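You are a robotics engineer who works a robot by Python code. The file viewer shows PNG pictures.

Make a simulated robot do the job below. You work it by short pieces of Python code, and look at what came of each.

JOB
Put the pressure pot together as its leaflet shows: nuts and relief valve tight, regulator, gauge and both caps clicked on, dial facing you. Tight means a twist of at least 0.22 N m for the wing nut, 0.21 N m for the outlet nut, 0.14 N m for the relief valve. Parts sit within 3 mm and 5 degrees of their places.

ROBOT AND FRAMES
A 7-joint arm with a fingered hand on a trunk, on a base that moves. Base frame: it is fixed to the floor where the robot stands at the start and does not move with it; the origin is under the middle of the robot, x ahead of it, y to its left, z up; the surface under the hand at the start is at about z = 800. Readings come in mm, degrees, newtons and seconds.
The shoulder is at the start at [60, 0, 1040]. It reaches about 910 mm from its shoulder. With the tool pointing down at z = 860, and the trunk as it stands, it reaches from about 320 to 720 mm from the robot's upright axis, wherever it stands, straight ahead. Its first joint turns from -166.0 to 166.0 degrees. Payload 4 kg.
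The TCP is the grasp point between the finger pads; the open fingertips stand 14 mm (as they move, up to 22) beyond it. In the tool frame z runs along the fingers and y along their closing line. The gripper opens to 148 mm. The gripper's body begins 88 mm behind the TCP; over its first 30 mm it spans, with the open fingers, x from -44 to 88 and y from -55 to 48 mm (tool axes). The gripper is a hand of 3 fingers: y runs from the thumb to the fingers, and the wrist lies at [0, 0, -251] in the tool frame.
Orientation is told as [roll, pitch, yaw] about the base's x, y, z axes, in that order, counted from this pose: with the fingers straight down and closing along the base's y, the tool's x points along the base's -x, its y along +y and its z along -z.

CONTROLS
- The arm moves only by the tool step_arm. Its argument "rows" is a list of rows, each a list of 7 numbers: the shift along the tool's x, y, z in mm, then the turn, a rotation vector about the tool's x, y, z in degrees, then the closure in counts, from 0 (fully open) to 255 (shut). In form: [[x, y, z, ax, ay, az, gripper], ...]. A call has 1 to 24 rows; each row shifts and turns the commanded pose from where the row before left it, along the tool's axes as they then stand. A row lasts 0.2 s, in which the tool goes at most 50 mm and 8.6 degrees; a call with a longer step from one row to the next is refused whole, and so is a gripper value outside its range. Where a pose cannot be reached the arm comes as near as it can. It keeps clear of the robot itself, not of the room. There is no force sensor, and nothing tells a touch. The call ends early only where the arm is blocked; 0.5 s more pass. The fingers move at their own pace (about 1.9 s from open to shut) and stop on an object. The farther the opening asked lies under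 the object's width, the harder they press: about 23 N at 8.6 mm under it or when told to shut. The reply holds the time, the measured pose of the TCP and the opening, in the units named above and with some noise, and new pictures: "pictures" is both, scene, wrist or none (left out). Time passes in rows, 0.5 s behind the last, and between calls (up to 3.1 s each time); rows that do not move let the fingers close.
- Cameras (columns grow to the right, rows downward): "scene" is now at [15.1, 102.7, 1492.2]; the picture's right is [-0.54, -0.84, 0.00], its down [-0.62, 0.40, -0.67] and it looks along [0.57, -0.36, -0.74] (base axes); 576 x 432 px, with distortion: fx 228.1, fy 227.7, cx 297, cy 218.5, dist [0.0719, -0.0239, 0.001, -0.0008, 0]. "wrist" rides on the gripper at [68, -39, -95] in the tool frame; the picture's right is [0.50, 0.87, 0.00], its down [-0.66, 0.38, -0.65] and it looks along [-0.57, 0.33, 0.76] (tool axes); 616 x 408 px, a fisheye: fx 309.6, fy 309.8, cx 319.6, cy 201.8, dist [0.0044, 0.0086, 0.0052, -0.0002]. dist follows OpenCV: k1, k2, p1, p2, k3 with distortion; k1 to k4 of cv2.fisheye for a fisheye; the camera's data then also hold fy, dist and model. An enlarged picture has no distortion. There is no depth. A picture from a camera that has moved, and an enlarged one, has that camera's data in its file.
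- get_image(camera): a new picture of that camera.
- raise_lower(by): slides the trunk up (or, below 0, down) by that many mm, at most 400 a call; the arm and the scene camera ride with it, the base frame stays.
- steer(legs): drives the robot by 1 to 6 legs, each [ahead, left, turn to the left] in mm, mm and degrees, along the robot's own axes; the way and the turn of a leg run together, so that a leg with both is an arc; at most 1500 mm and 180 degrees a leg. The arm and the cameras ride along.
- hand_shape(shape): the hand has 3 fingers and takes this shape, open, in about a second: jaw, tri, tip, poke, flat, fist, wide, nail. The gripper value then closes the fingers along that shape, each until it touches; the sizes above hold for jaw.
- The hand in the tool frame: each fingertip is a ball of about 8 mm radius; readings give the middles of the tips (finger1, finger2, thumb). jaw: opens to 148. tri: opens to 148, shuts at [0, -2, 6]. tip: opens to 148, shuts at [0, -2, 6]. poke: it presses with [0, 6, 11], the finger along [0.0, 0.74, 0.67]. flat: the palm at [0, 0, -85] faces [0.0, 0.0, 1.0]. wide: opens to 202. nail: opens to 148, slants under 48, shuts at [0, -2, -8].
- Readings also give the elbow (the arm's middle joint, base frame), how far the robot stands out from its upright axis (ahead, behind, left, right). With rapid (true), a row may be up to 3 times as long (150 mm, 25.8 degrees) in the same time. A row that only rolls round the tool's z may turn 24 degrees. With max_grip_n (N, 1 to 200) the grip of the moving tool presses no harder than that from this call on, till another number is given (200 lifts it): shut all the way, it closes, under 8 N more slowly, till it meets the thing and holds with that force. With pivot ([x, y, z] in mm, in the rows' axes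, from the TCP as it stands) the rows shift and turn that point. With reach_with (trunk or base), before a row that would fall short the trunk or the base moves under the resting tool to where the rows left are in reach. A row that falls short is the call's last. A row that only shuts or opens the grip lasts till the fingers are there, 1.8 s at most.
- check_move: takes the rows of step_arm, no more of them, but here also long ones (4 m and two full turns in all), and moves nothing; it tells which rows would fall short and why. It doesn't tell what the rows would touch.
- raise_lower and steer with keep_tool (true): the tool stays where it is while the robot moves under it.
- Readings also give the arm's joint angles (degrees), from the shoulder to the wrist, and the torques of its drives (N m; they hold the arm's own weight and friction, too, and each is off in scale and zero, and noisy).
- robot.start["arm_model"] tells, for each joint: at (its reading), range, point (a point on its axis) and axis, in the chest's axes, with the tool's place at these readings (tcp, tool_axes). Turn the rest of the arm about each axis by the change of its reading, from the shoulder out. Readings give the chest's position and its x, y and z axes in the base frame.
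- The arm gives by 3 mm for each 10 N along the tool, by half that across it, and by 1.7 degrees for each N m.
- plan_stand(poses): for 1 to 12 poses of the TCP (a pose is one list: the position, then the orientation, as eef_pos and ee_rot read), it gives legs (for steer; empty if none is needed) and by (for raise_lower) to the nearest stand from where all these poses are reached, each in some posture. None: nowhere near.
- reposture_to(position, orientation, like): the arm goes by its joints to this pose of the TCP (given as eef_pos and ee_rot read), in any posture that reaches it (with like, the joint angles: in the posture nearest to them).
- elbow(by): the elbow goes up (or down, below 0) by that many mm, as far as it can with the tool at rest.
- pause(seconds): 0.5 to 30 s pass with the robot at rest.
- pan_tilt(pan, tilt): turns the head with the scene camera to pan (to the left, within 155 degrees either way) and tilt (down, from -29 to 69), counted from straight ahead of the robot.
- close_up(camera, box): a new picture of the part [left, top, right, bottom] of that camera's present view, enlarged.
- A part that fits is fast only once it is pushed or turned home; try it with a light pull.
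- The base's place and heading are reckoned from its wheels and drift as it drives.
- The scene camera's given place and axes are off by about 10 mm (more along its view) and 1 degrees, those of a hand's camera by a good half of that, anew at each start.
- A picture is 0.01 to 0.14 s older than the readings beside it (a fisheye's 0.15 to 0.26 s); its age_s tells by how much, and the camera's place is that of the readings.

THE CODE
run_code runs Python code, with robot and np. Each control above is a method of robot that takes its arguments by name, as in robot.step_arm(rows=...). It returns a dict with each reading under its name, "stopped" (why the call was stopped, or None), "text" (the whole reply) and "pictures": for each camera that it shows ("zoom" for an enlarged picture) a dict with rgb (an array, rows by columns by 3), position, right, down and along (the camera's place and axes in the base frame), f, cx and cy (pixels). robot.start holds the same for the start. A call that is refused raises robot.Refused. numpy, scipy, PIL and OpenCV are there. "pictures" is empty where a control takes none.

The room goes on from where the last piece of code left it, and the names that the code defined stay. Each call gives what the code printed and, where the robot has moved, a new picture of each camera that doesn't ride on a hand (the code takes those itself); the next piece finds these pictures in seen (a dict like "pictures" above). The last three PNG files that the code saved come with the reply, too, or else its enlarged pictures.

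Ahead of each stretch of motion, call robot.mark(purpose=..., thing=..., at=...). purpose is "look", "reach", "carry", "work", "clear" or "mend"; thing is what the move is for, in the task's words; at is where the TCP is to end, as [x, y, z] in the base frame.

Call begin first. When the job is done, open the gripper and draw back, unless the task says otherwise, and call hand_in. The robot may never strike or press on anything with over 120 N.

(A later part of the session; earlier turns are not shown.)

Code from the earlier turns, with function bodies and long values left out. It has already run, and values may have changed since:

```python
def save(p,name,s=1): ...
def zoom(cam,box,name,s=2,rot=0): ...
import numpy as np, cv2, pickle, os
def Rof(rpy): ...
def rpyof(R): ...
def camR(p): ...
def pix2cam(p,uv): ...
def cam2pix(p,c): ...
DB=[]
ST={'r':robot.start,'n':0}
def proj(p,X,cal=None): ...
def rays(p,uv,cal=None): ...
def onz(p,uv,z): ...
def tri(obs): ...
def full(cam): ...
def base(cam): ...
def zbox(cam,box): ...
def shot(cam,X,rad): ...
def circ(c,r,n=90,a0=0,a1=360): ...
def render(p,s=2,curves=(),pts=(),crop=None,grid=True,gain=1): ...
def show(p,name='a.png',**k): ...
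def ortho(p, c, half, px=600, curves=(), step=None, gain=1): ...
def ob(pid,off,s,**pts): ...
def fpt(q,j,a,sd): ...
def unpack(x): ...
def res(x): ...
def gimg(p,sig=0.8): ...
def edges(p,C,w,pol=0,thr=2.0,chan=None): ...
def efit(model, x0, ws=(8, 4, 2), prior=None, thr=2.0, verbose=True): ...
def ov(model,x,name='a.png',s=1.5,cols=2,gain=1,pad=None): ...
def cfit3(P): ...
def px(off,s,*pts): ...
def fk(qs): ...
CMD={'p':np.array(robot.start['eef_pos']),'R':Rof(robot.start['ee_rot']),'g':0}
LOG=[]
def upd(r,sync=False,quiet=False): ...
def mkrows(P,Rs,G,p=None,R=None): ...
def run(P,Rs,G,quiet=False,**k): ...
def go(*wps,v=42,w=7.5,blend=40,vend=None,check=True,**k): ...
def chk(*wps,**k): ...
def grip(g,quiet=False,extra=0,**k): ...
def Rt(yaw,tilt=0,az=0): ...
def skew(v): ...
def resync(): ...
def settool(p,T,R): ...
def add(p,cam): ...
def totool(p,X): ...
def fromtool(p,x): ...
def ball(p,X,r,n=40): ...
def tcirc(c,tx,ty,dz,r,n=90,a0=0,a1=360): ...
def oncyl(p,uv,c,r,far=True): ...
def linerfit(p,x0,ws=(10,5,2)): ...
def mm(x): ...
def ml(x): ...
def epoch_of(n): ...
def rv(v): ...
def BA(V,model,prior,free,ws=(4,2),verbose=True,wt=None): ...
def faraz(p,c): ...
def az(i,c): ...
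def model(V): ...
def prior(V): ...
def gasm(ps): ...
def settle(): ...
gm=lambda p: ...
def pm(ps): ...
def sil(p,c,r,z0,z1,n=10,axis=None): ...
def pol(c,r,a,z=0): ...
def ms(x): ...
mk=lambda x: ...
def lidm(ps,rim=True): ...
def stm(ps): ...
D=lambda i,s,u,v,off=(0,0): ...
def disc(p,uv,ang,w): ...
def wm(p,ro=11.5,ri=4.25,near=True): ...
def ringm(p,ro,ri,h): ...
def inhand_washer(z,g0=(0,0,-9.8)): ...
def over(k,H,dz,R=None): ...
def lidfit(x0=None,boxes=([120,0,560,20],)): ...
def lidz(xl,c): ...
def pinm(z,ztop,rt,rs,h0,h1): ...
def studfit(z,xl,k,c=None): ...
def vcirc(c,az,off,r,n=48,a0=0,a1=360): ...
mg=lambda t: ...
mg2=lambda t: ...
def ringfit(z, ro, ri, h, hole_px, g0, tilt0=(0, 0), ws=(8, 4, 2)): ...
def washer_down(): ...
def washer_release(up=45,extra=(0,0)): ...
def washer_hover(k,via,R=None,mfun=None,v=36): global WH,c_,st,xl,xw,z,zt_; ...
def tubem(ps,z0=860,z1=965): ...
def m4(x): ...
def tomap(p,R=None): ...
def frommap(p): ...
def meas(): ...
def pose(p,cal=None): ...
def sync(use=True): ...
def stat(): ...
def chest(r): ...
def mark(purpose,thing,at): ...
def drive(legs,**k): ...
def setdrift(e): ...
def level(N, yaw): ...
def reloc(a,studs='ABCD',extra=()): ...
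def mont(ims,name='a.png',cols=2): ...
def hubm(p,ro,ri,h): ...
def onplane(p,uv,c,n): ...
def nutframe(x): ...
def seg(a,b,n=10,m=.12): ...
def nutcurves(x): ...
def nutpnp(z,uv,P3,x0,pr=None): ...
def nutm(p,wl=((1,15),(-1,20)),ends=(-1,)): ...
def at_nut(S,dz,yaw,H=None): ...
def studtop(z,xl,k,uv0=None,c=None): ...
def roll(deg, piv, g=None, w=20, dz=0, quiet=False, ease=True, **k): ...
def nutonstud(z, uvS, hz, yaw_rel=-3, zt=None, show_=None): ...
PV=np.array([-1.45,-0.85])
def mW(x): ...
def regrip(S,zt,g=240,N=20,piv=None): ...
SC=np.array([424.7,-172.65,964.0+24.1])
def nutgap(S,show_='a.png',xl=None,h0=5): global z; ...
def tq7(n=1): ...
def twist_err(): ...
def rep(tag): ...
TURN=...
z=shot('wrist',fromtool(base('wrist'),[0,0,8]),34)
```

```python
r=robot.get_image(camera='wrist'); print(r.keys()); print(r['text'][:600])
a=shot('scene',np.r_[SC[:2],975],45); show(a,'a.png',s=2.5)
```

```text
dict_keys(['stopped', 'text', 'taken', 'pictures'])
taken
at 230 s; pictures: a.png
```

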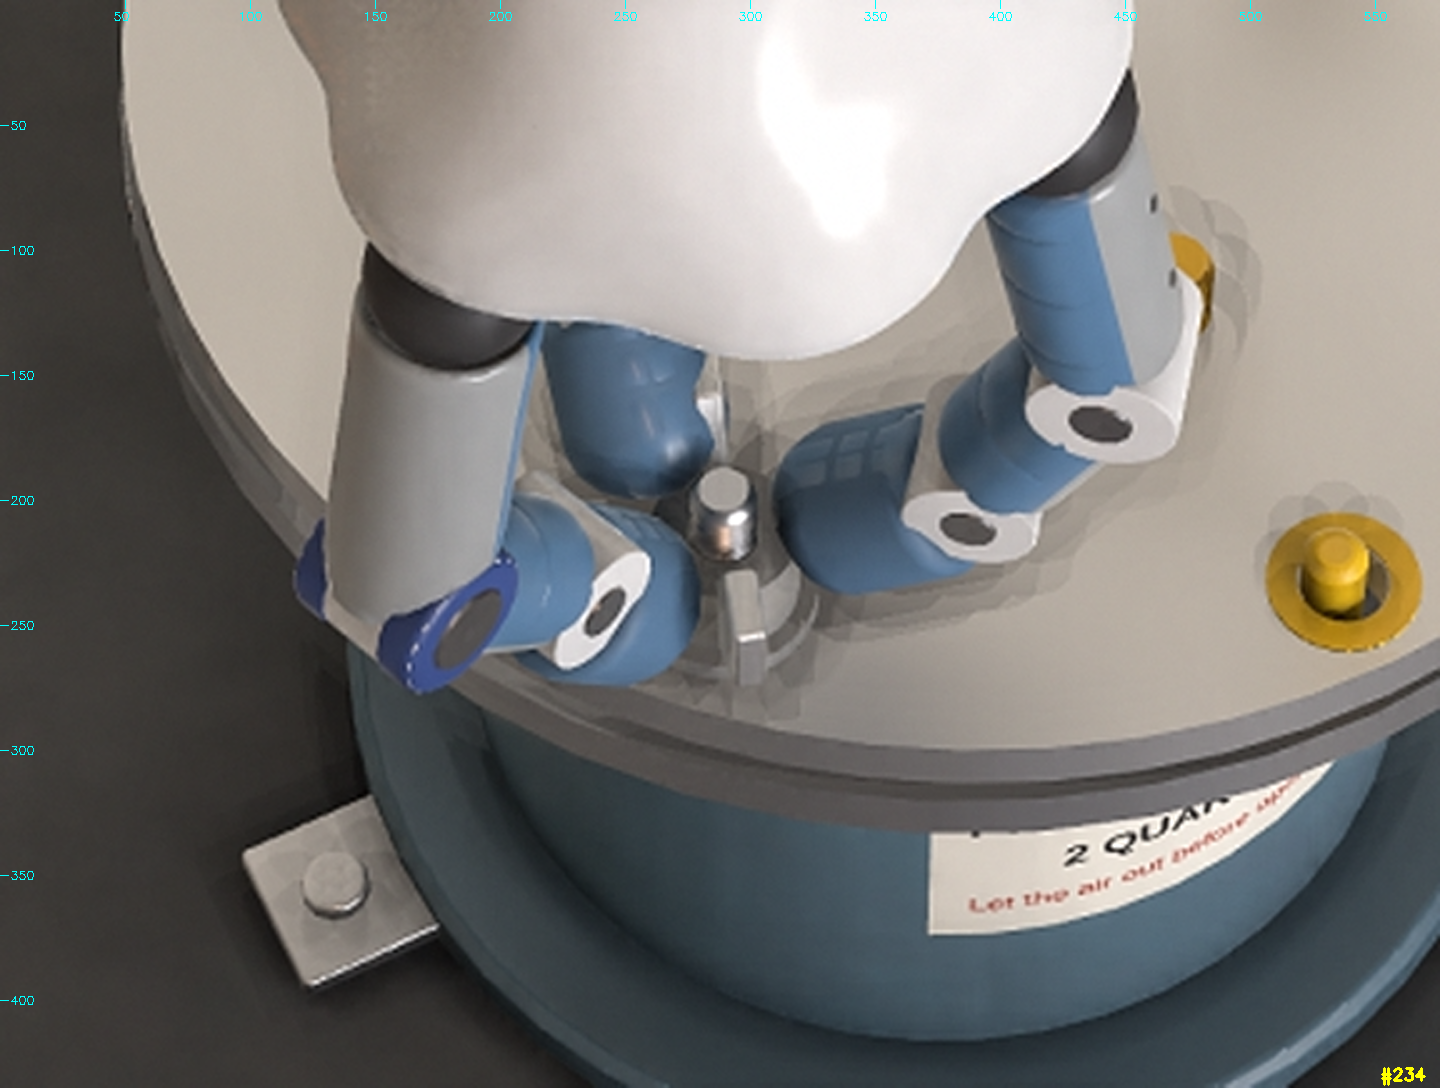

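```python
ims=[render(z,s=.95)]
for i in range(3):
    if abs(tq7())>.33: break
    roll(15,PV,w=15,quiet=True); TURN+=15; rep(TURN); settle(); rep('  ')
    z=shot('wrist',fromtool(base('wrist'),[0,0,8]),34); ims.append(render(z,s=.95))
mont(ims,'a.png',2); stat()
```

```text
1551 tq7 0.23 q7 95.9 lag -0.28 gap 18.6 [[11.8, 0.0, 3.6], [-11.5, 11.0, 5.3], [0.1, -14.2, 4.1]]
   tq7 0.14 q7 95.9 lag -0.28 gap 17.6 [[11.6, 0.7, 4.2], [-10.7, 10.4, 5.3], [0.4, -14.9, 5.2]]
1566 tq7 0.24 q7 107.7 lag -0.68 gap 17.9 [[13.4, 0.2, 3.6], [-13.5, 9.6, 5.0], [-0.2, -14.5, 3.8]]
   tq7 0.24 q7 107.7 lag -0.68 gap 18.5 [[11.1, -0.1, 2.0], [-12.8, 7.6, 4.5], [0.4, -12.5, 3.9]]
1581 tq7 0.22 q7 119.8 lag -0.58 gap 18.4 [[9.9, -0.7, 1.9], [-12.8, 7.6, 4.5], [0.3, -11.8, 4.0]]
   tq7 0.2 q7 120.0 lag -0.38 gap 18.2 [[10.3, -0.2, 3.4], [-13.6, 8.2, 4.7], [-0.6, -13.6, 3.4]]
t 233.6 pos [ 427.54 -173.2   985.7 ] rot [  0.    -0.1  151.38] err [2.09 0.55 2.7 ] [0.05 0.09 0.38] gap 18.2 g 240 
  q [-105.8, -13.9, -120.4, 138.9, -20.6, 35.8, 120.0] tq [0.95, 6.01, -0.6, -3.14, -0.44, 0.48, 0.2] 
  tips [[10.3, -0.2, 3.4], [-13.6, 8.2, 4.7], [-0.6, -13.6, 3.4]] chest [93.6, -78.6, 1155.3]
at 234 s; pictures: scene, a.png
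```

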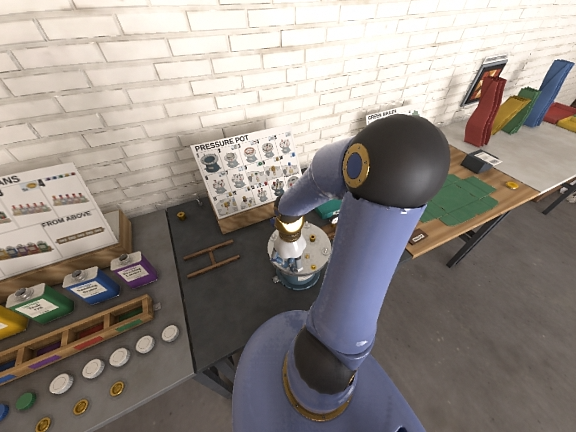

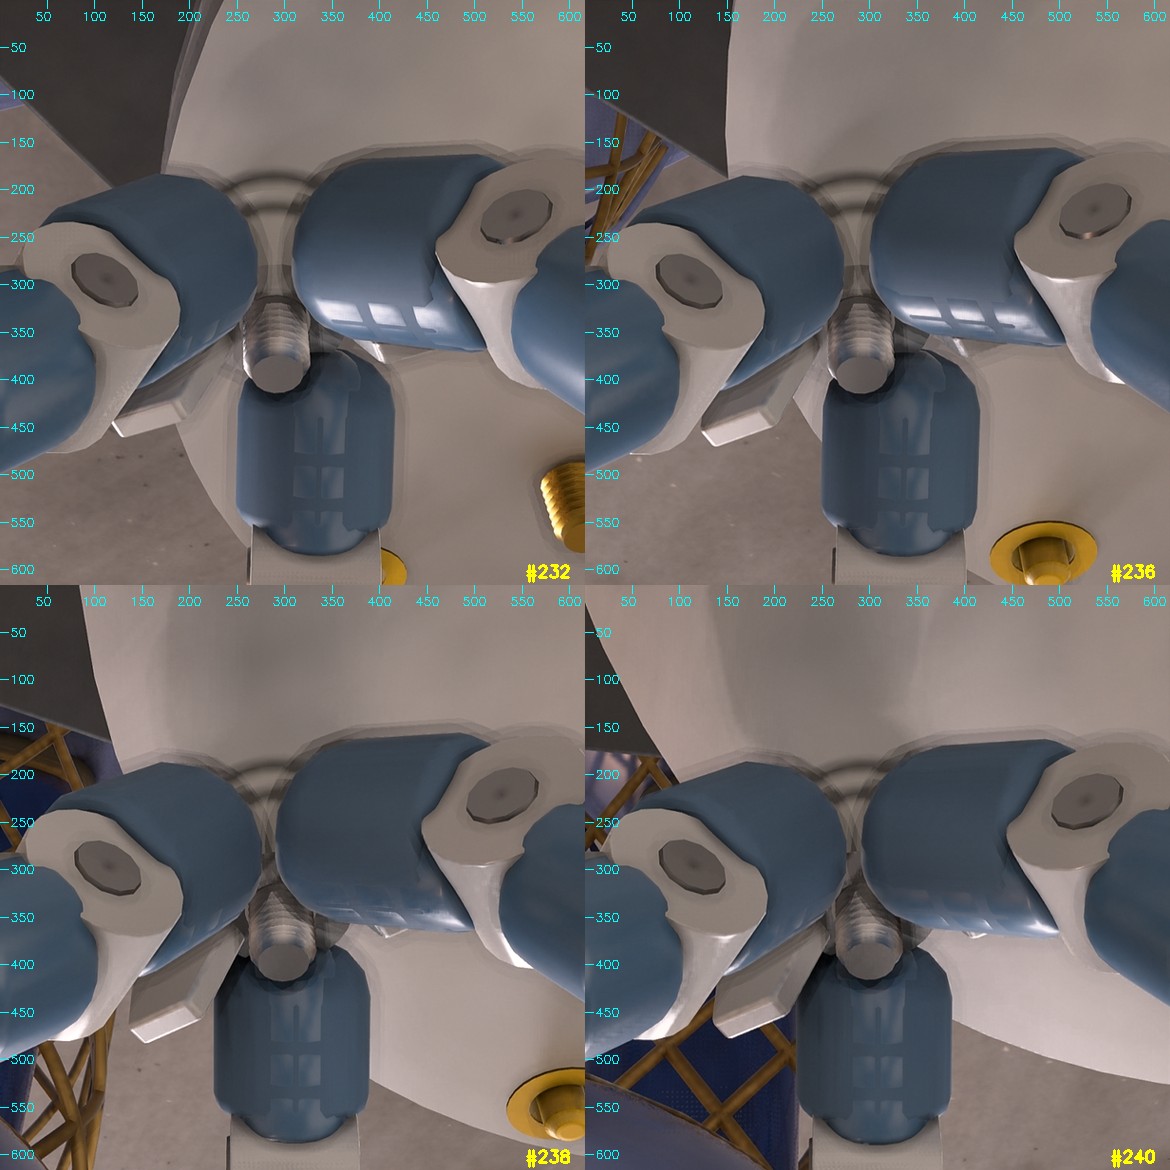

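```python
ims=[render(z,s=.95)]
for i in range(2):
    if abs(tq7())>.33: break
    roll(22,PV,w=22,quiet=True); TURN+=22; rep(TURN); settle(); rep('  ')
    z=shot('wrist',fromtool(base('wrist'),[0,0,8]),34); ims.append(render(z,s=.95))
mont(ims,'a.png',3); stat()
```

```text
1603 tq7 0.34 q7 138.8 lag -0.58 gap 18.1 [[11.9, -2.9, 4.1], [-11.8, 9.3, 4.5], [-0.6, -13.6, 3.4]]
   tq7 0.23 q7 138.8 lag -0.48 gap 18.4 [[11.1, -2.9, 3.0], [-13.2, 8.3, 4.4], [-0.6, -13.6, 3.4]]
1625 tq7 0.33 q7 158.4 lag -0.68 gap 18.7 [[13.0, -4.7, 1.9], [-11.9, 11.2, 4.0], [-0.6, -13.6, 3.4]]
   tq7 0.22 q7 158.7 lag -0.28 gap 17.6 [[12.1, -4.2, 2.4], [-12.4, 10.3, 5.4], [-0.6, -13.6, 3.4]]
t 240.8 pos [ 427.35 -174.9   984.6 ] rot [  0.    -0.2  107.28] err [ 3.14 -0.96  1.6 ] [0.19 0.06 0.28] gap 17.6 g 240 
  q [-112.9, -11.5, -128.8, 138.9, -15.4, 34.9, 158.7] tq [1.07, 5.84, 0.25, -1.89, 0.24, 1.02, 0.22] 
  tips [[12.1, -4.2, 2.4], [-12.4, 10.3, 5.4], [-0.6, -13.6, 3.4]] chest [93.8, -79.0, 1155.3]
at 241 s; pictures: scene, a.png
```

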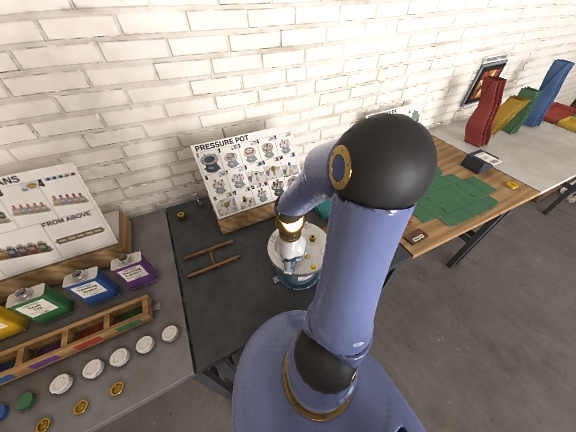

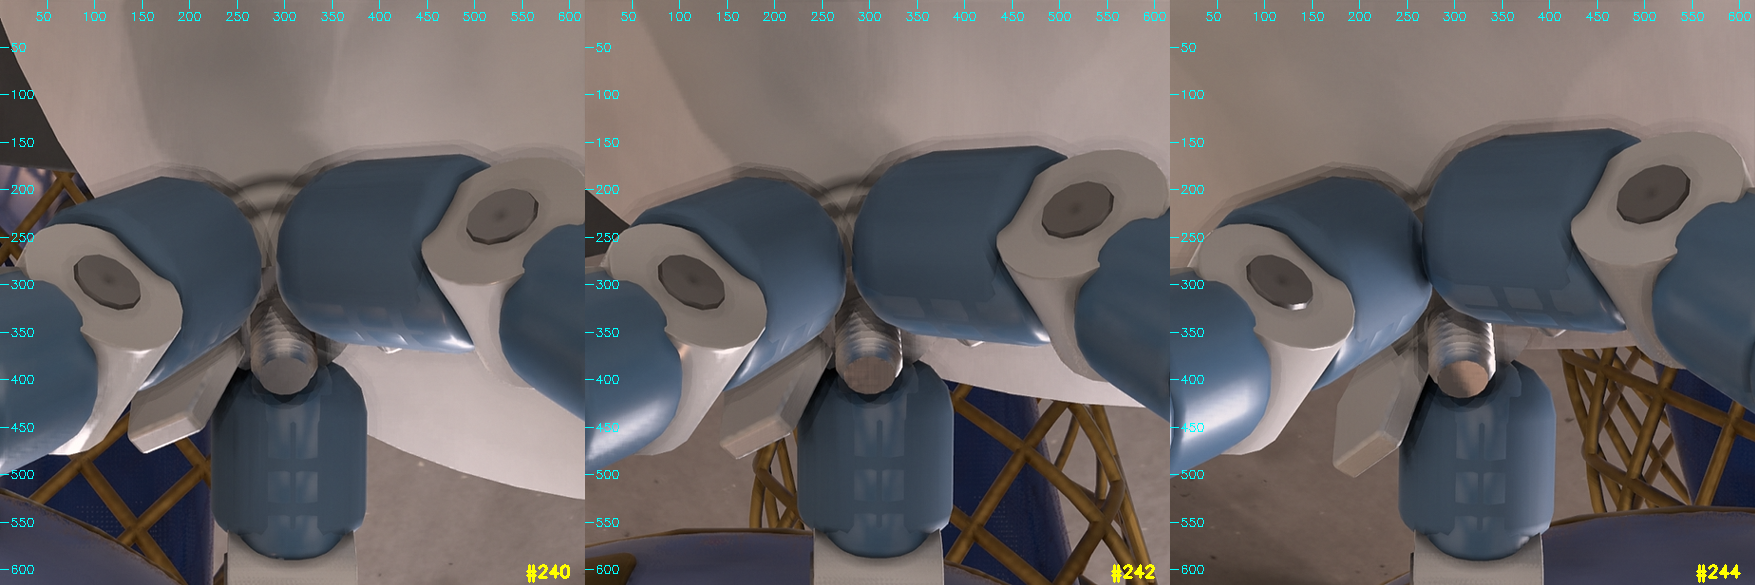

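```python
z=shot('wrist',fromtool(base('wrist'),[0,0,8]),34)
def wingaz(p,uvS,uvW,hub=15.0,zl=None):
    # uvS: stud top centre, uvW: middle of the wing's top outer end
    o,d=rays(p,uvS); zt=p['T'][2]+3.0
    best=None
    for dz in np.arange(-3,3.1,.25):
        S=onz(p,uvS,zt+dz)[0]; W=onz(p,uvW,zt+dz-24.1+hub+10.4)[0]; e=abs(np.linalg.norm((W-S)[:2])-20.8)
        if dz==0: best=np.degrees(np.arctan2(W[1]-S[1],W[0]-S[0])),np.linalg.norm((W-S)[:2])
    return best
for i,uS,uW,off in((232,(277,372),(118,429),(0,0)),(236,(861,373),(708,438),(585,0)),(238,(283,963),(138,1034),(0,585)),(240,(869,961),(721,1030),(585,585)),(242,(869,375),(729,451),(585,0)),(244,(1462,379),(1343,468),(1170,0))):
    a_,r_=wingaz(DB[i],px(off,.95,uS),px(off,.95,uW)); y=rpyof(DB[i]['TR'])[2]; print(i,'wing az %.1f r %.1f'%(a_,r_),'rel %.1f'%((a_-y+60+180)%360-180))
mont([render(DB[244],s=1.4),render(z,s=1.4)],'a.png',2)
```

```text
232 wing az 159.4 r 20.8 rel 23.4
236 wing az 148.7 r 20.9 rel 27.7
238 wing az 137.7 r 20.7 rel 31.7
240 wing az 121.3 r 20.8 rel 30.3
242 wing az 103.5 r 20.7 rel 34.5
244 wing az 91.4 r 20.3 rel 44.4
at 241 s; pictures: a.png
```

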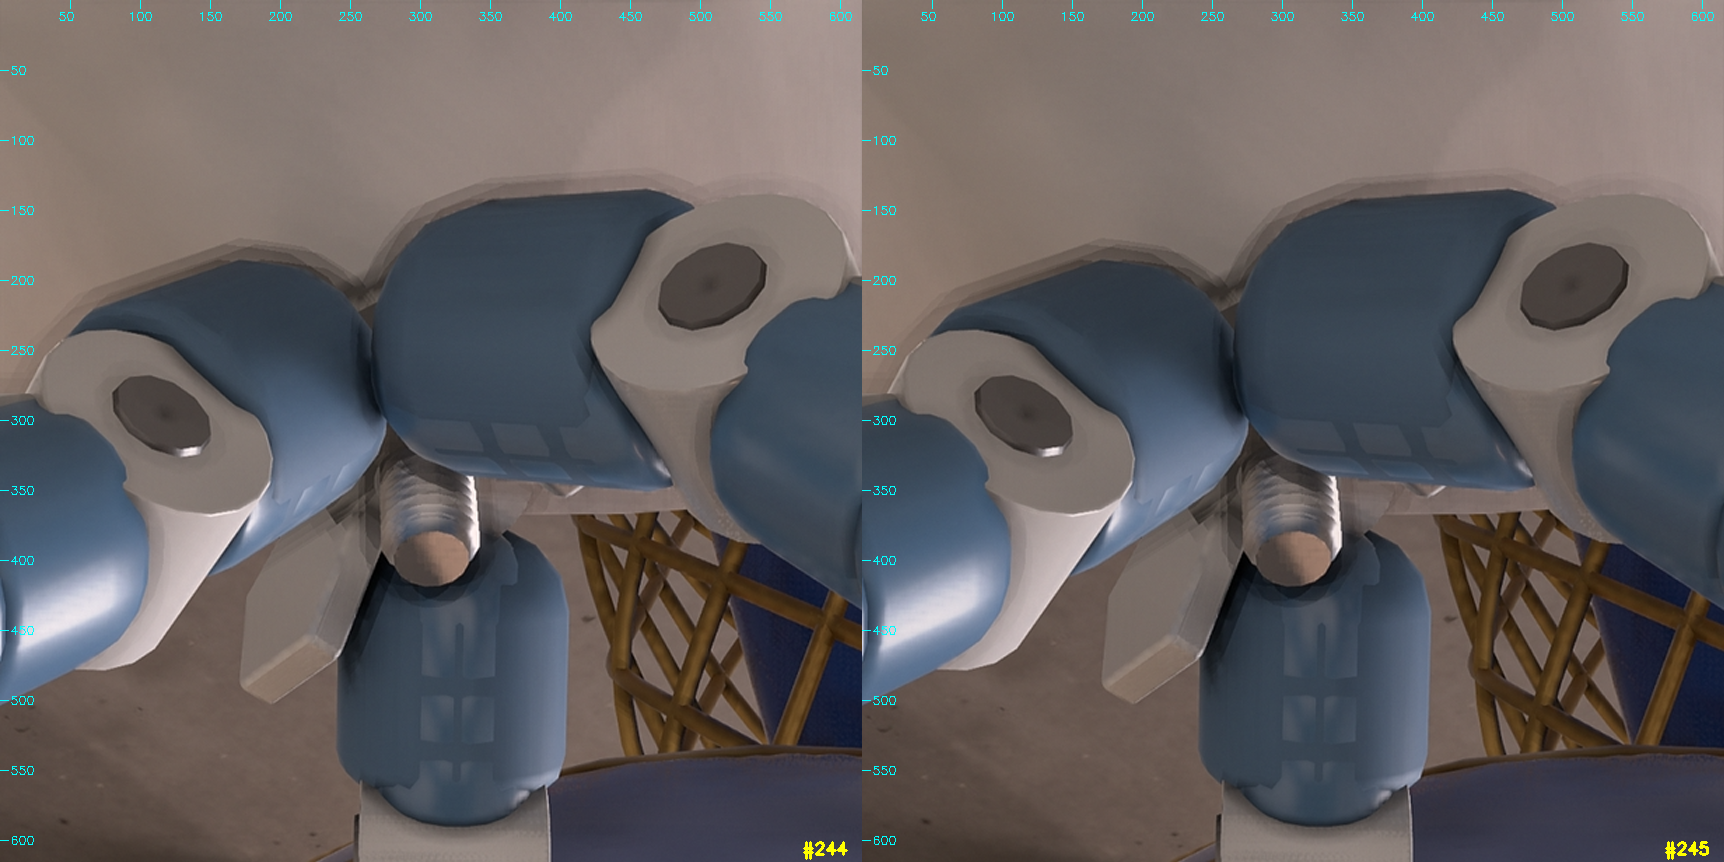

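```python
T=[]
for i in range(5): settle(); T.append(ST['r']['joint torques'])
T=np.array(T); print(T[:,6],T.mean(0))
free=[l['joint torques'][6] for l in LOG[:-40] if 'joint torques' in l]; print(np.mean(free),np.std(free),len(free))
St=onz(z,px(0,1.4,(432,558)),z['T'][2]+3)[0]; print(totool(z,St))
```

```text
[0.23 0.22 0.22 0.19 0.2 ] [ 0.59  5.4   0.13 -1.72  0.19  0.75  0.21]
-0.00905109489051095 0.02510948905109489 137
[-2.41  2.14 -3.  ]
at 244 s; pictures: scene
```

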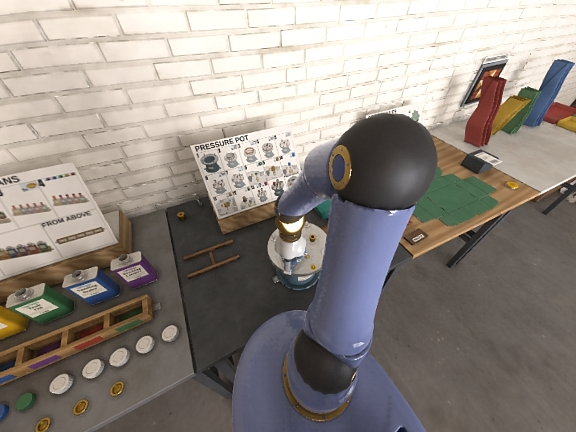

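```python
z=shot('wrist',fromtool(base('wrist'),[0,0,8]),34)
d=np.abs(z['rgb'].astype(int)-DB[245]['rgb'].astype(int)).sum(2)
mont([render(z,s=1.4),cv2.resize(np.repeat(np.clip(d*2,0,255).astype(np.uint8)[...,None],3,2),None,fx=1.4,fy=1.4)],'a.png',2)
```

```text
at 248 s; pictures: a.png
```

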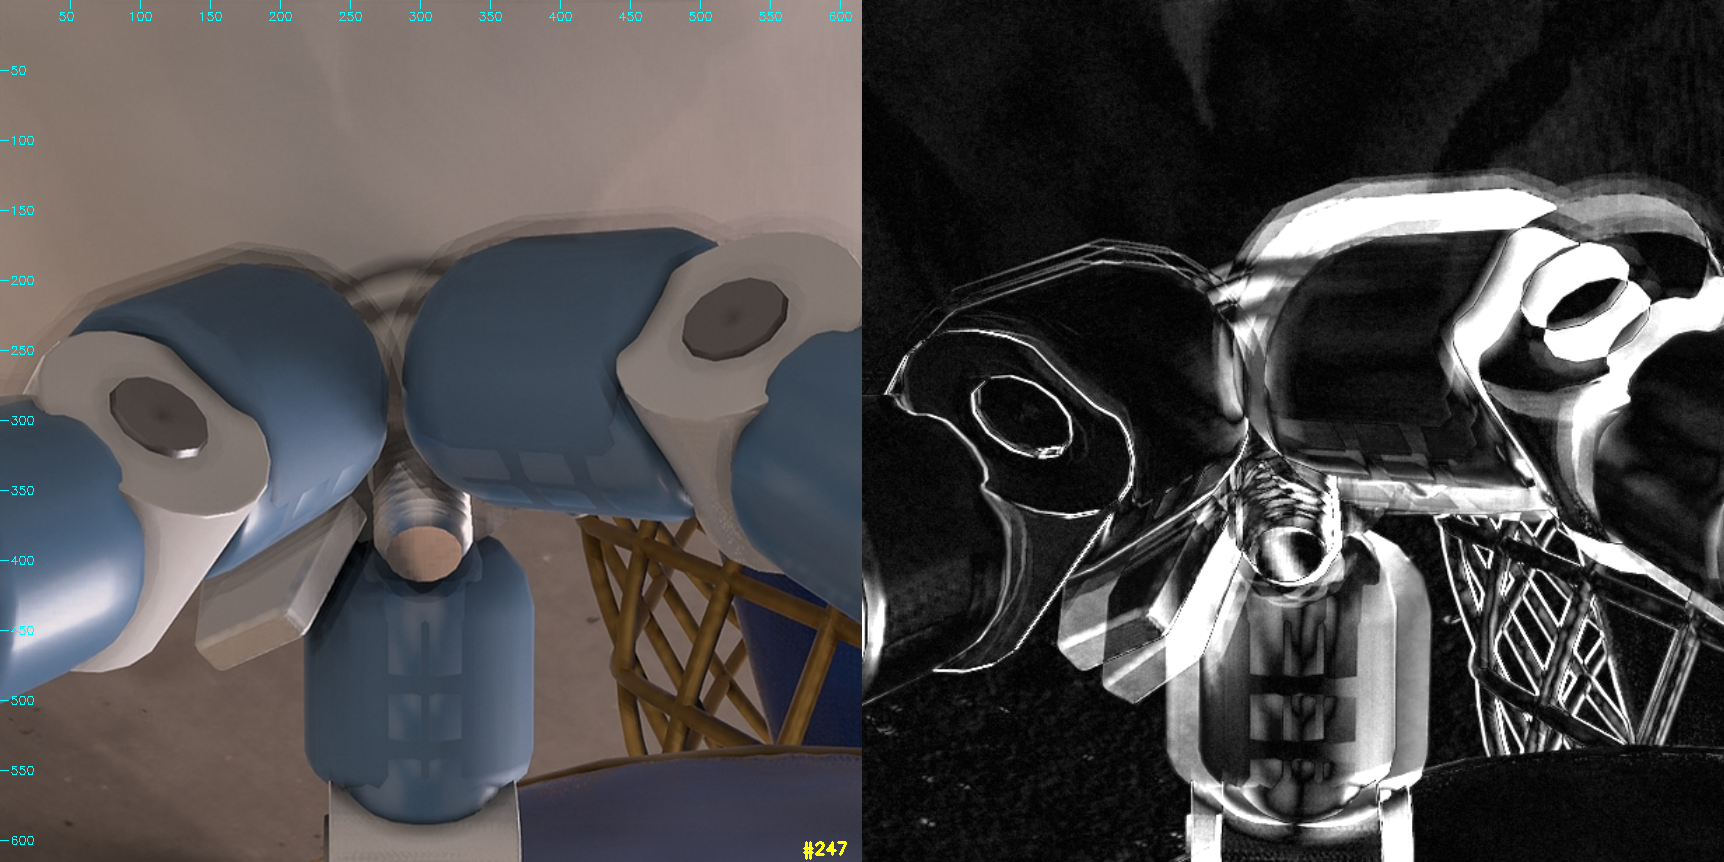

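```python
for l in LOG[-22:]: print(l['clock'],l['joint torques'][6],l['joint angles'][6],l['fingertips'],l['finger_gap'])
print(wingaz(z,px(0,1.4,(424,554)),px(0,1.4,(208,656))))
```

```text
223.7 0.0 24.3 [[30.3, 17.3, 5.8], [-30.5, 17.1, 6.0], [0.8, -36.5, 5.9]] 55.6
224.9 0.01 24.5 [[22.4, 13.9, 5.4], [-21.8, 13.2, 4.4], [-0.1, -26.3, 5.6]] 37.9
226.2 -0.05 24.7 [[10.0, 6.4, 3.4], [-12.1, 7.8, 5.5], [-0.1, -14.4, 4.0]] 18.5
226.9 0.07 40.8 [[11.3, 4.1, 2.7], [-7.4, 9.0, 2.6], [-0.1, -14.4, 4.0]] 18.0
227.7 0.05 55.1 [[10.8, 4.8, 4.2], [-11.5, 9.1, 3.4], [0.0, -15.4, 4.7]] 18.9
228.4 0.11 69.3 [[11.0, 3.4, 4.0], [-10.4, 9.8, 3.3], [0.0, -15.4, 4.7]] 18.6
229.4 0.16 84.5 [[11.3, 2.2, 2.9], [-10.4, 9.8, 3.3], [0.1, -14.2, 4.1]] 18.5
230.4 0.23 95.9 [[11.8, 0.0, 3.6], [-11.5, 11.0, 5.3], [0.1, -14.2, 4.1]] 18.6
230.9 0.14 95.9 [[11.6, 0.7, 4.2], [-10.7, 10.4, 5.3], [0.4, -14.9, 5.2]] 17.6
231.6 0.24 107.7 [[13.4, 0.2, 3.6], [-13.5, 9.6, 5.0], [-0.2, -14.5, 3.8]] 17.9
232.2 0.24 107.7 [[11.1, -0.1, 2.0], [-12.8, 7.6, 4.5], [0.4, -12.5, 3.9]] 18.5
232.9 0.22 119.8 [[9.9, -0.7, 1.9], [-12.8, 7.6, 4.5], [0.3, -11.8, 4.0]] 18.4
233.6 0.2 120.0 [[10.3, -0.2, 3.4], [-13.6, 8.2, 4.7], [-0.6, -13.6, 3.4]] 18.2
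238.2 0.34 138.8 [[11.9, -2.9, 4.1], [-11.8, 9.3, 4.5], [-0.6, -13.6, 3.4]] 18.1
238.8 0.23 138.8 [[11.1, -2.9, 3.0], [-13.2, 8.3, 4.4], [-0.6, -13.6, 3.4]] 18.4
240.2 0.33 158.4 [[13.0, -4.7, 1.9], [-11.9, 11.2, 4.0], [-0.6, -13.6, 3.4]] 18.7
240.8 0.22 158.7 [[12.1, -4.2, 2.4], [-12.4, 10.3, 5.4], [-0.6, -13.6, 3.4]] 17.6
241.3 0.23 158.6 [[12.1, -4.2, 2.4], [-12.4, 8.7, 4.2], [-0.6, -13.6, 3.4]] 17.5
242.0 0.22 158.7 [[11.8, -3.3, 1.5], [-12.4, 8.7, 4.2], [-0.6, -13.6, 3.4]] 18.5
242.6 0.22 158.7 [[12.1, -1.5, 1.6], [-13.6, 10.0, 5.3], [-0.6, -13.6, 3.4]] 18.5
243.3 0.19 158.7 [[11.4, -0.6, 2.2], [-12.7, 8.6, 4.8], [-0.4, -13.7, 3.7]] 19.0
244.0 0.2 158.7 [[11.4, -0.6, 2.2], [-12.7, 8.6, 4.8], [-0.4, -13.7, 3.7]] 19.1
(np.float64(77.62725985607732), np.float64(20.623745524166633))
at 248 s; pictures: none, as the robot has not moved
```

```python
grip(160,quiet=True); settle()
z=shot('wrist',fromtool(base('wrist'),[0,0,8]),28); xl=lidfit(); show(z,'b.png',s=1.5); stat()
```

```text
fit [ 484.92 -247.61  966.18   -0.02    0.  ] n 66 of 360 med 0.18 px in 0.91
t 253.2 pos [ 425.54 -173.    983.1 ] rot [ -0.1   -0.1  107.08] err [1.33 0.94 0.1 ] [ 0.12 -0.07  0.08] gap 55.9 g 160 
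  q [-113.0, -11.4, -129.0, 139.5, -15.7, 34.2, 159.2] tq [0.1, 6.33, 0.86, -4.6, -0.07, 0.0, -0.01] 
  tips [[30.0, 17.2, 5.8], [-31.0, 16.7, 6.2], [1.2, -35.2, 5.5]] chest [93.5, -79.0, 1155.3]
at 253 s; pictures: scene, b.png
```

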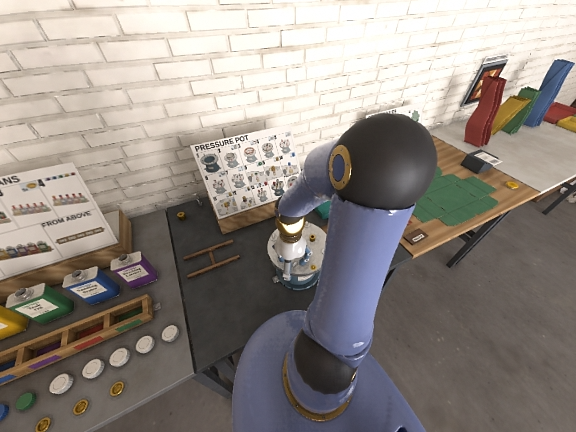

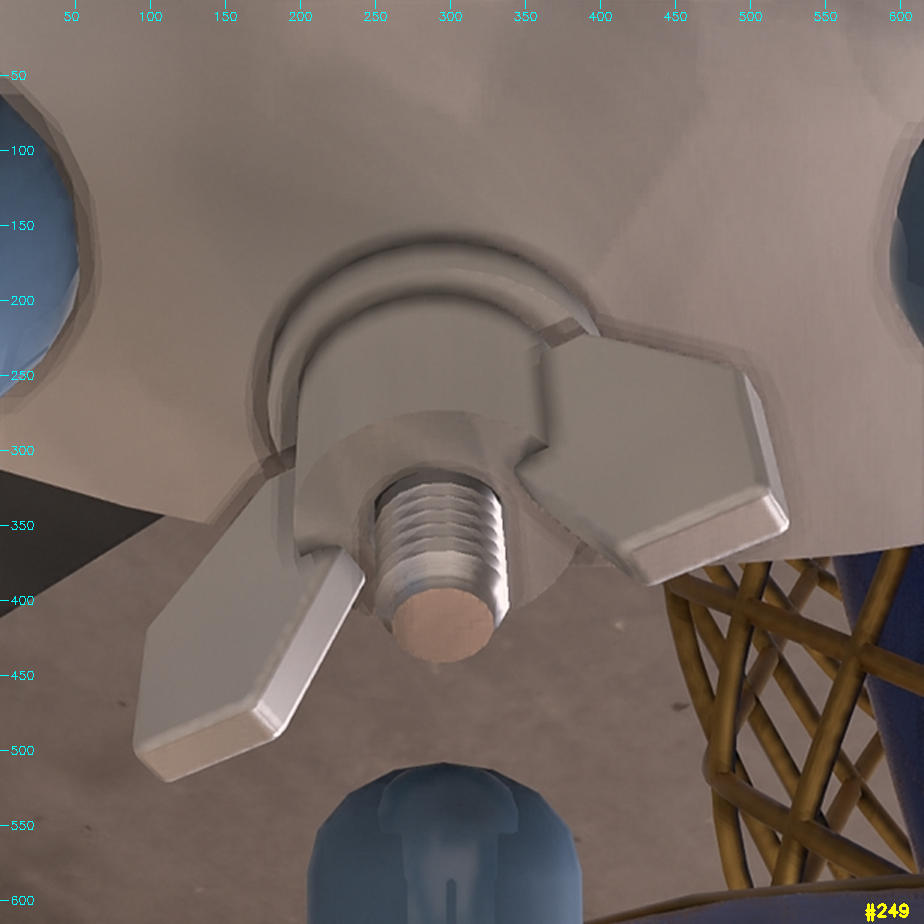

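```python
zw=963.8+15+10.4-.4
Wl,Wr=onz(z,px(0,1.5,(152,763),(777,509)),zw); St=onz(z,px(0,1.5,(443,626)),963.8+24.1)[0]
wa=np.degrees(np.arctan2(*(Wl-Wr)[[1,0]])); print(wa,np.linalg.norm(Wl-Wr),(Wl+Wr)/2,St)
back=wa+120-rpyof(CMD['R'])[2]; print(back)
PV2=np.array([0.9,0.5]); SC[:2]=[424.3,-172.5]
roll(-back,(PV+PV2)/2,w=23,quiet=True)
regrip(SC,982.3,g=240,N=20,piv=PV2); rep('0')
ims=[]; ANG=0
for i in range(3):
    if abs(tq7())>.40: break
    roll(22,PV2,w=22,quiet=True); ANG+=22; rep(ANG); settle(); rep('  ')
    z=shot('wrist',fromtool(base('wrist'),[0,0,8]),34); ims.append(render(z,s=.95))
mont(ims,'a.png',3); stat()
```

```text
76.89652119233823 41.52108963549885 [ 423.3  -171.97  988.8 ] [ 423.82 -172.28  987.9 ]
89.8965211923382
0 tq7 0.01 q7 84.6 lag 0.22 gap 17.9 [[12.4, 7.8, 4.4], [-10.8, 5.4, 4.6], [0.4, -14.1, 5.1]]
22 tq7 0.24 q7 100.6 lag -0.28 gap 16.9 [[15.6, 5.5, 4.9], [-5.7, 6.9, 2.9], [0.4, -14.1, 5.1]]
   tq7 0.2 q7 100.5 lag -0.28 gap 16.9 [[16.5, 6.0, 4.9], [-8.1, 2.3, 1.4], [-0.2, -13.4, 4.8]]
44 tq7 0.57 q7 118.2 lag -0.88 gap 16.7 [[19.0, 4.8, 6.4], [-4.9, 4.5, 1.4], [0.4, -11.6, 3.7]]
   tq7 0.39 q7 118.4 lag -0.78 gap 16.5 [[19.0, 4.8, 6.4], [-4.4, 4.0, 0.6], [0.4, -11.6, 3.7]]
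66 tq7 0.77 q7 136.9 lag -1.38 gap 15.3 [[23.2, 0.5, 5.6], [-1.3, 6.1, -0.8], [0.4, -11.6, 3.7]]
   tq7 0.67 q7 137.2 lag -1.18 gap 15.2 [[22.4, 0.8, 6.1], [-0.9, 4.0, -1.3], [-0.3, -12.2, 5.0]]
t 261.9 pos [ 418.33 -165.51  981.9 ] rot [ -0.1    0.1  132.08] err [-5.76  5.98 -0.4 ] [-0.01 -0.14  1.18] gap 15.2 g 240 
  q [-108.7, -11.9, -123.5, 140.7, -17.7, 34.0, 137.2] tq [3.14, 9.03, -2.35, -15.84, -1.79, -4.08, 0.67] 
  tips [[22.4, 0.8, 6.1], [-0.9, 4.0, -1.3], [-0.3, -12.2, 5.0]] chest [92.0, -78.9, 1154.9]
at 263 s; pictures: scene, a.png
```

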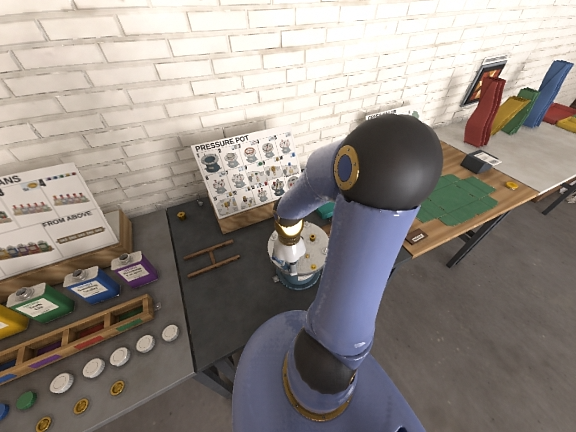

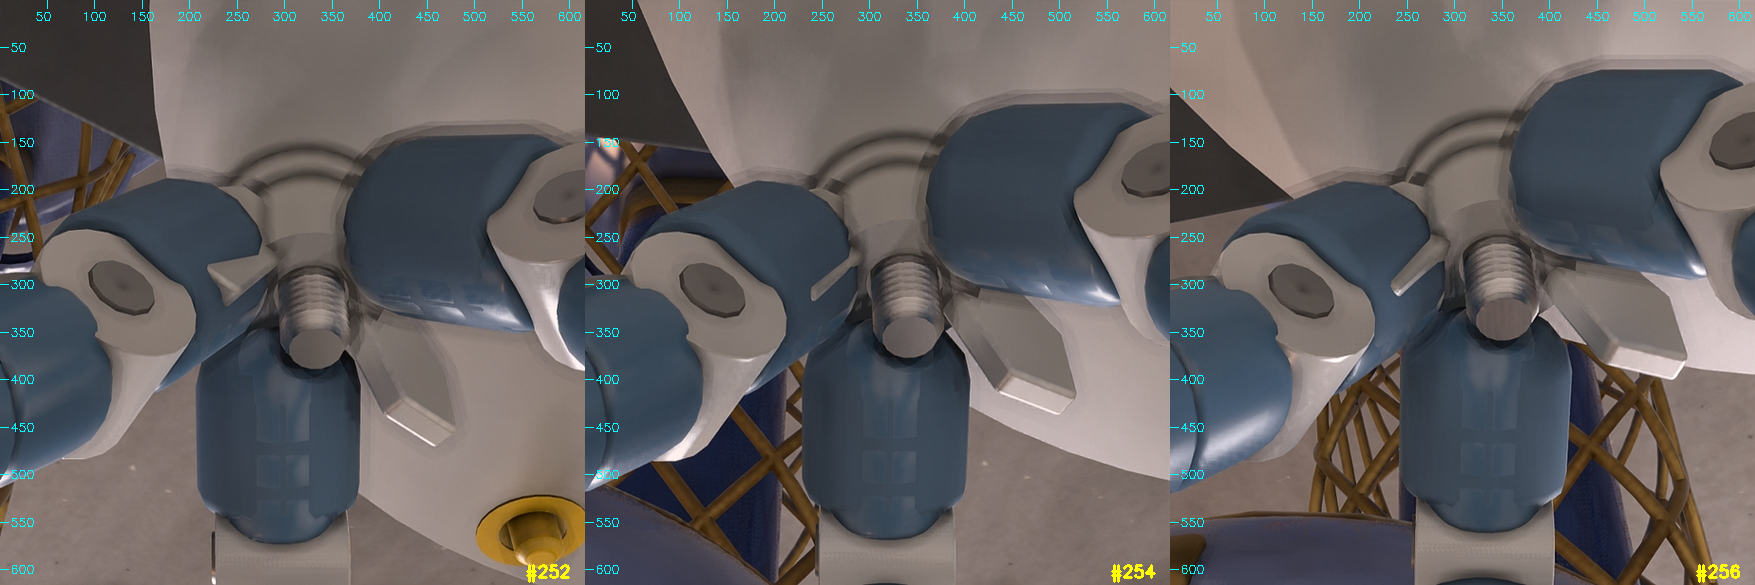

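```python
for i,uS,uW,off in((252,(317,349),(445,438),(0,0)),(254,(909,337),(1068,406),(585,0)),(256,(1503,319),(1680,370),(1170,0))):
    a_,r_=wingaz(DB[i],px(off,.95,uS),px(off,.95,uW)); y=rpyof(DB[i]['TR'])[2]; St=onz(DB[i],px(off,.95,uS),DB[i]['T'][2]+4)[0]
    print(i,'wing az %.1f r %.1f'%((a_+180)%360,r_),'yaw',y,totool(DB[i],St))
for l in LOG[-8:]: print(l['clock'],l['joint torques'],np.round(tomap(l['eef_pos']),1))
```

```text
252 wing az 75.7 r 21.1 yaw 174.89652119233827 [ 3.58  1.51 -4.  ]
254 wing az 66.5 r 21.6 yaw 152.89652119233827 [ 5.47  1.2  -4.  ]
256 wing az 53.5 r 21.6 yaw 130.89652119233824 [ 8.15  0.61 -4.  ]
255.1 [0.43, 5.45, 1.55, -4.52, -0.12, 0.01, -0.06] [ 423.4 -173.4  982.8]
256.5 [-0.17, 5.94, 1.73, -4.7, -0.15, 0.05, 0.01] [ 424.6 -172.3  981.8]
257.4 [-1.26, 5.74, 2.92, -7.92, 0.23, -1.79, 0.24] [ 420.7 -173.5  982.7]
258.1 [0.09, 6.7, 2.19, -8.22, 0.05, -1.53, 0.2] [ 421.1 -172.9  981.4]
259.4 [1.25, 7.93, 0.94, -12.3, -0.45, -3.29, 0.57] [ 418.9 -169.2  981.8]
260.1 [0.22, 6.93, 1.17, -12.03, -0.5, -3.32, 0.39] [ 418.9 -169.7  982.1]
261.3 [3.7, 9.8, -2.23, -16.38, -1.56, -4.49, 0.77] [ 418.5 -166.   980.9]
261.9 [3.14, 9.03, -2.35, -15.84, -1.79, -4.08, 0.67] [ 418.3 -165.5  981.9]
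at 263 s; pictures: none, as the robot has not moved
```

```python
mark('clear','wing nut',CMD['p']+[0,0,50])
roll(-42,PV2,w=16,g=[236,225,200,165],quiet=True); stat()
settle()
z=shot('wrist',fromtool(base('wrist'),[0,0,8]),30)
a=shot('scene',[333,-581,812],45)
mont([render(z,s=1.3),render(a,s=1.6)],'a.png',2); stat()
```

```text
t 263.9 pos [ 424.04 -172.3   981.5 ] rot [  0.     0.   173.08] err [ 0.57 -0.41 -0.8 ] [0.   0.   0.18] gap 52.2 g 165 
  q [-102.1, -15.3, -116.0, 139.8, -24.0, 35.8, 101.8] tq [-0.26, 5.47, 1.16, -4.75, -0.1, 0.0, 0.02] 
  tips [[29.3, 16.9, 6.2], [-29.1, 17.4, 6.5], [-0.5, -34.7, 6.4]] chest [92.4, -79.7, 1154.5] 
t 264.5 pos [ 423.94 -172.4   981.4 ] rot [  0.     0.   172.98] err [ 0.47 -0.51 -0.9 ] [0.   0.   0.08] gap 53.1 g 165 
  q [-102.1, -15.4, -116.0, 139.8, -24.0, 35.8, 101.9] tq [0.11, 6.11, 1.43, -4.47, -0.02, 0.0, 0.01] 
  tips [[29.8, 16.5, 6.2], [-29.8, 17.2, 5.6], [-0.5, -34.7, 6.4]] chest [92.2, -79.7, 1154.6]
at 265 s; pictures: scene, a.png
```

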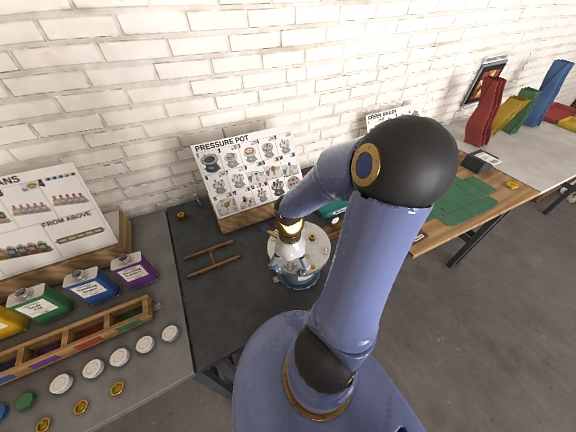

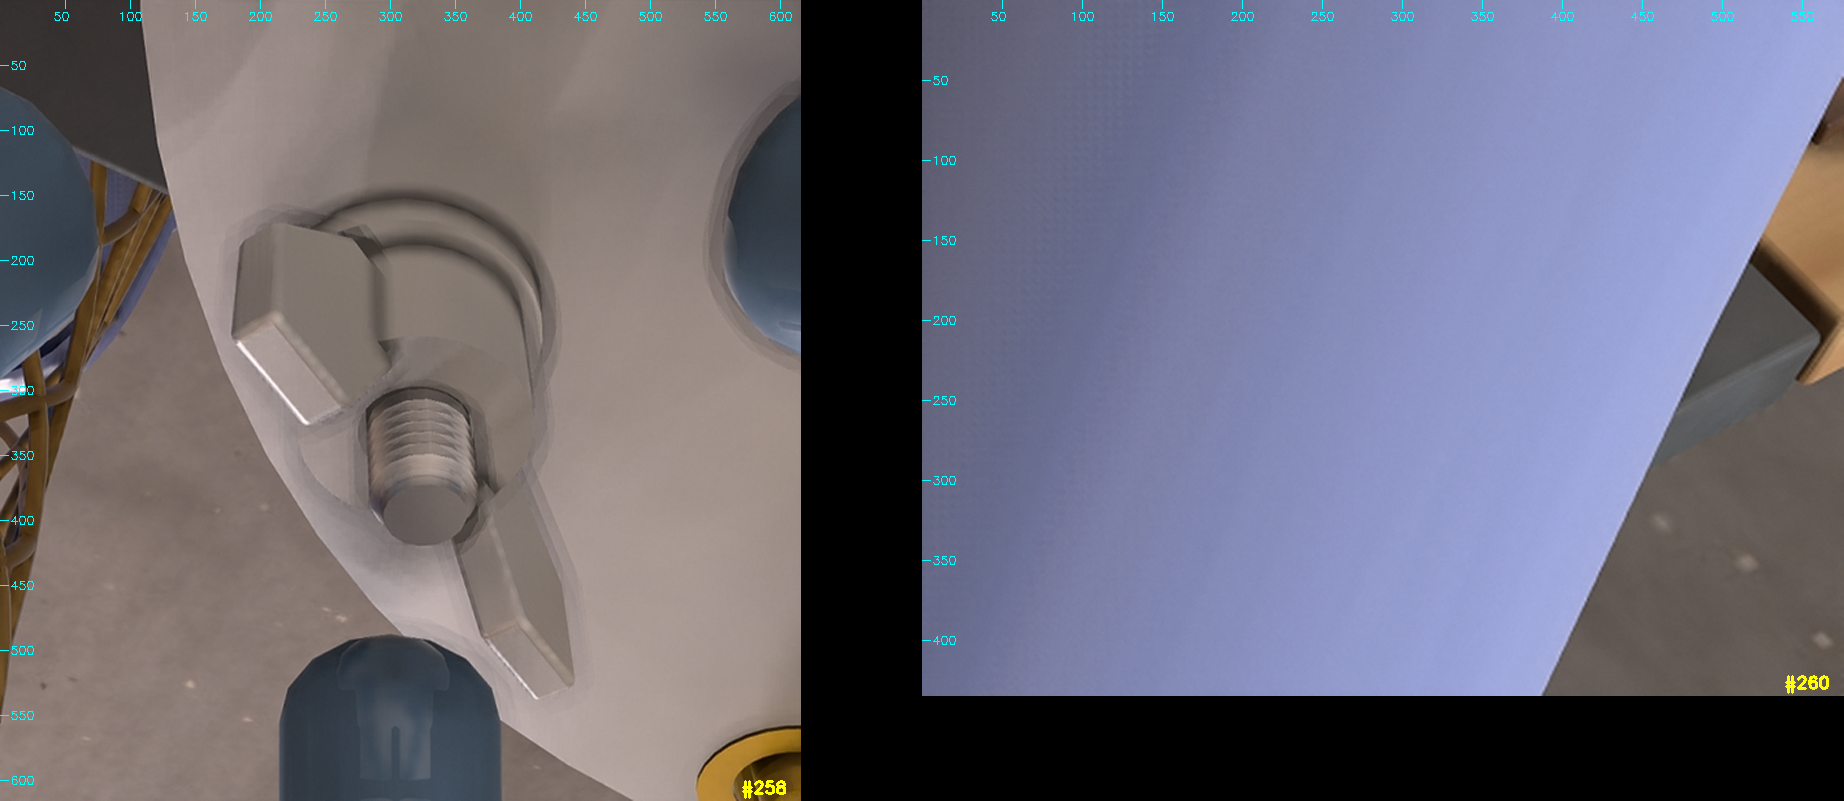

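```python
Wl,Wr=onz(z,px(0,1.3,(257,326),(556,690)),zw); print('final wing az',np.degrees(np.arctan2(*(Wl-Wr)[[1,0]])),np.linalg.norm(Wl-Wr))
def views(X,cam=None,n=6):
    L=[]
    for p in DB:
        if cam and p['cam']!=cam: continue
        o,R=pose(p); c=(np.array(X)-o)@R
        if c[2]<=0: continue
        uv=proj(p,X)[0]; H,W=p['rgb'].shape[:2]
        if 15<uv[0]<W-15 and 15<uv[1]<H-15: L.append((round(p['f']/np.linalg.norm(c),2),p['id'],p['cam']))
    return sorted(L,reverse=True)[:n]
V_=views([333,-581,815],n=9); print(V_)
mont([ortho(i,[333,-581,820],40,400) for _,i,_ in V_],'a.png',4)
```

```text
final wing az 55.99598447584941 41.85922432825916
[(np.float64(2.42), 260, 'scene'), (np.float64(2.42), 188, 'scene'), (np.float64(1.77), 16, 'scene'), (np.float64(0.78), 41, 'scene'), (np.float64(0.74), 152, 'wrist'), (np.float64(0.71), 149, 'wrist'), (np.float64(0.69), 104, 'wrist'), (np.float64(0.69), 99, 'wrist'), (np.float64(0.68), 151, 'wrist')]
at 265 s; pictures: a.png
```

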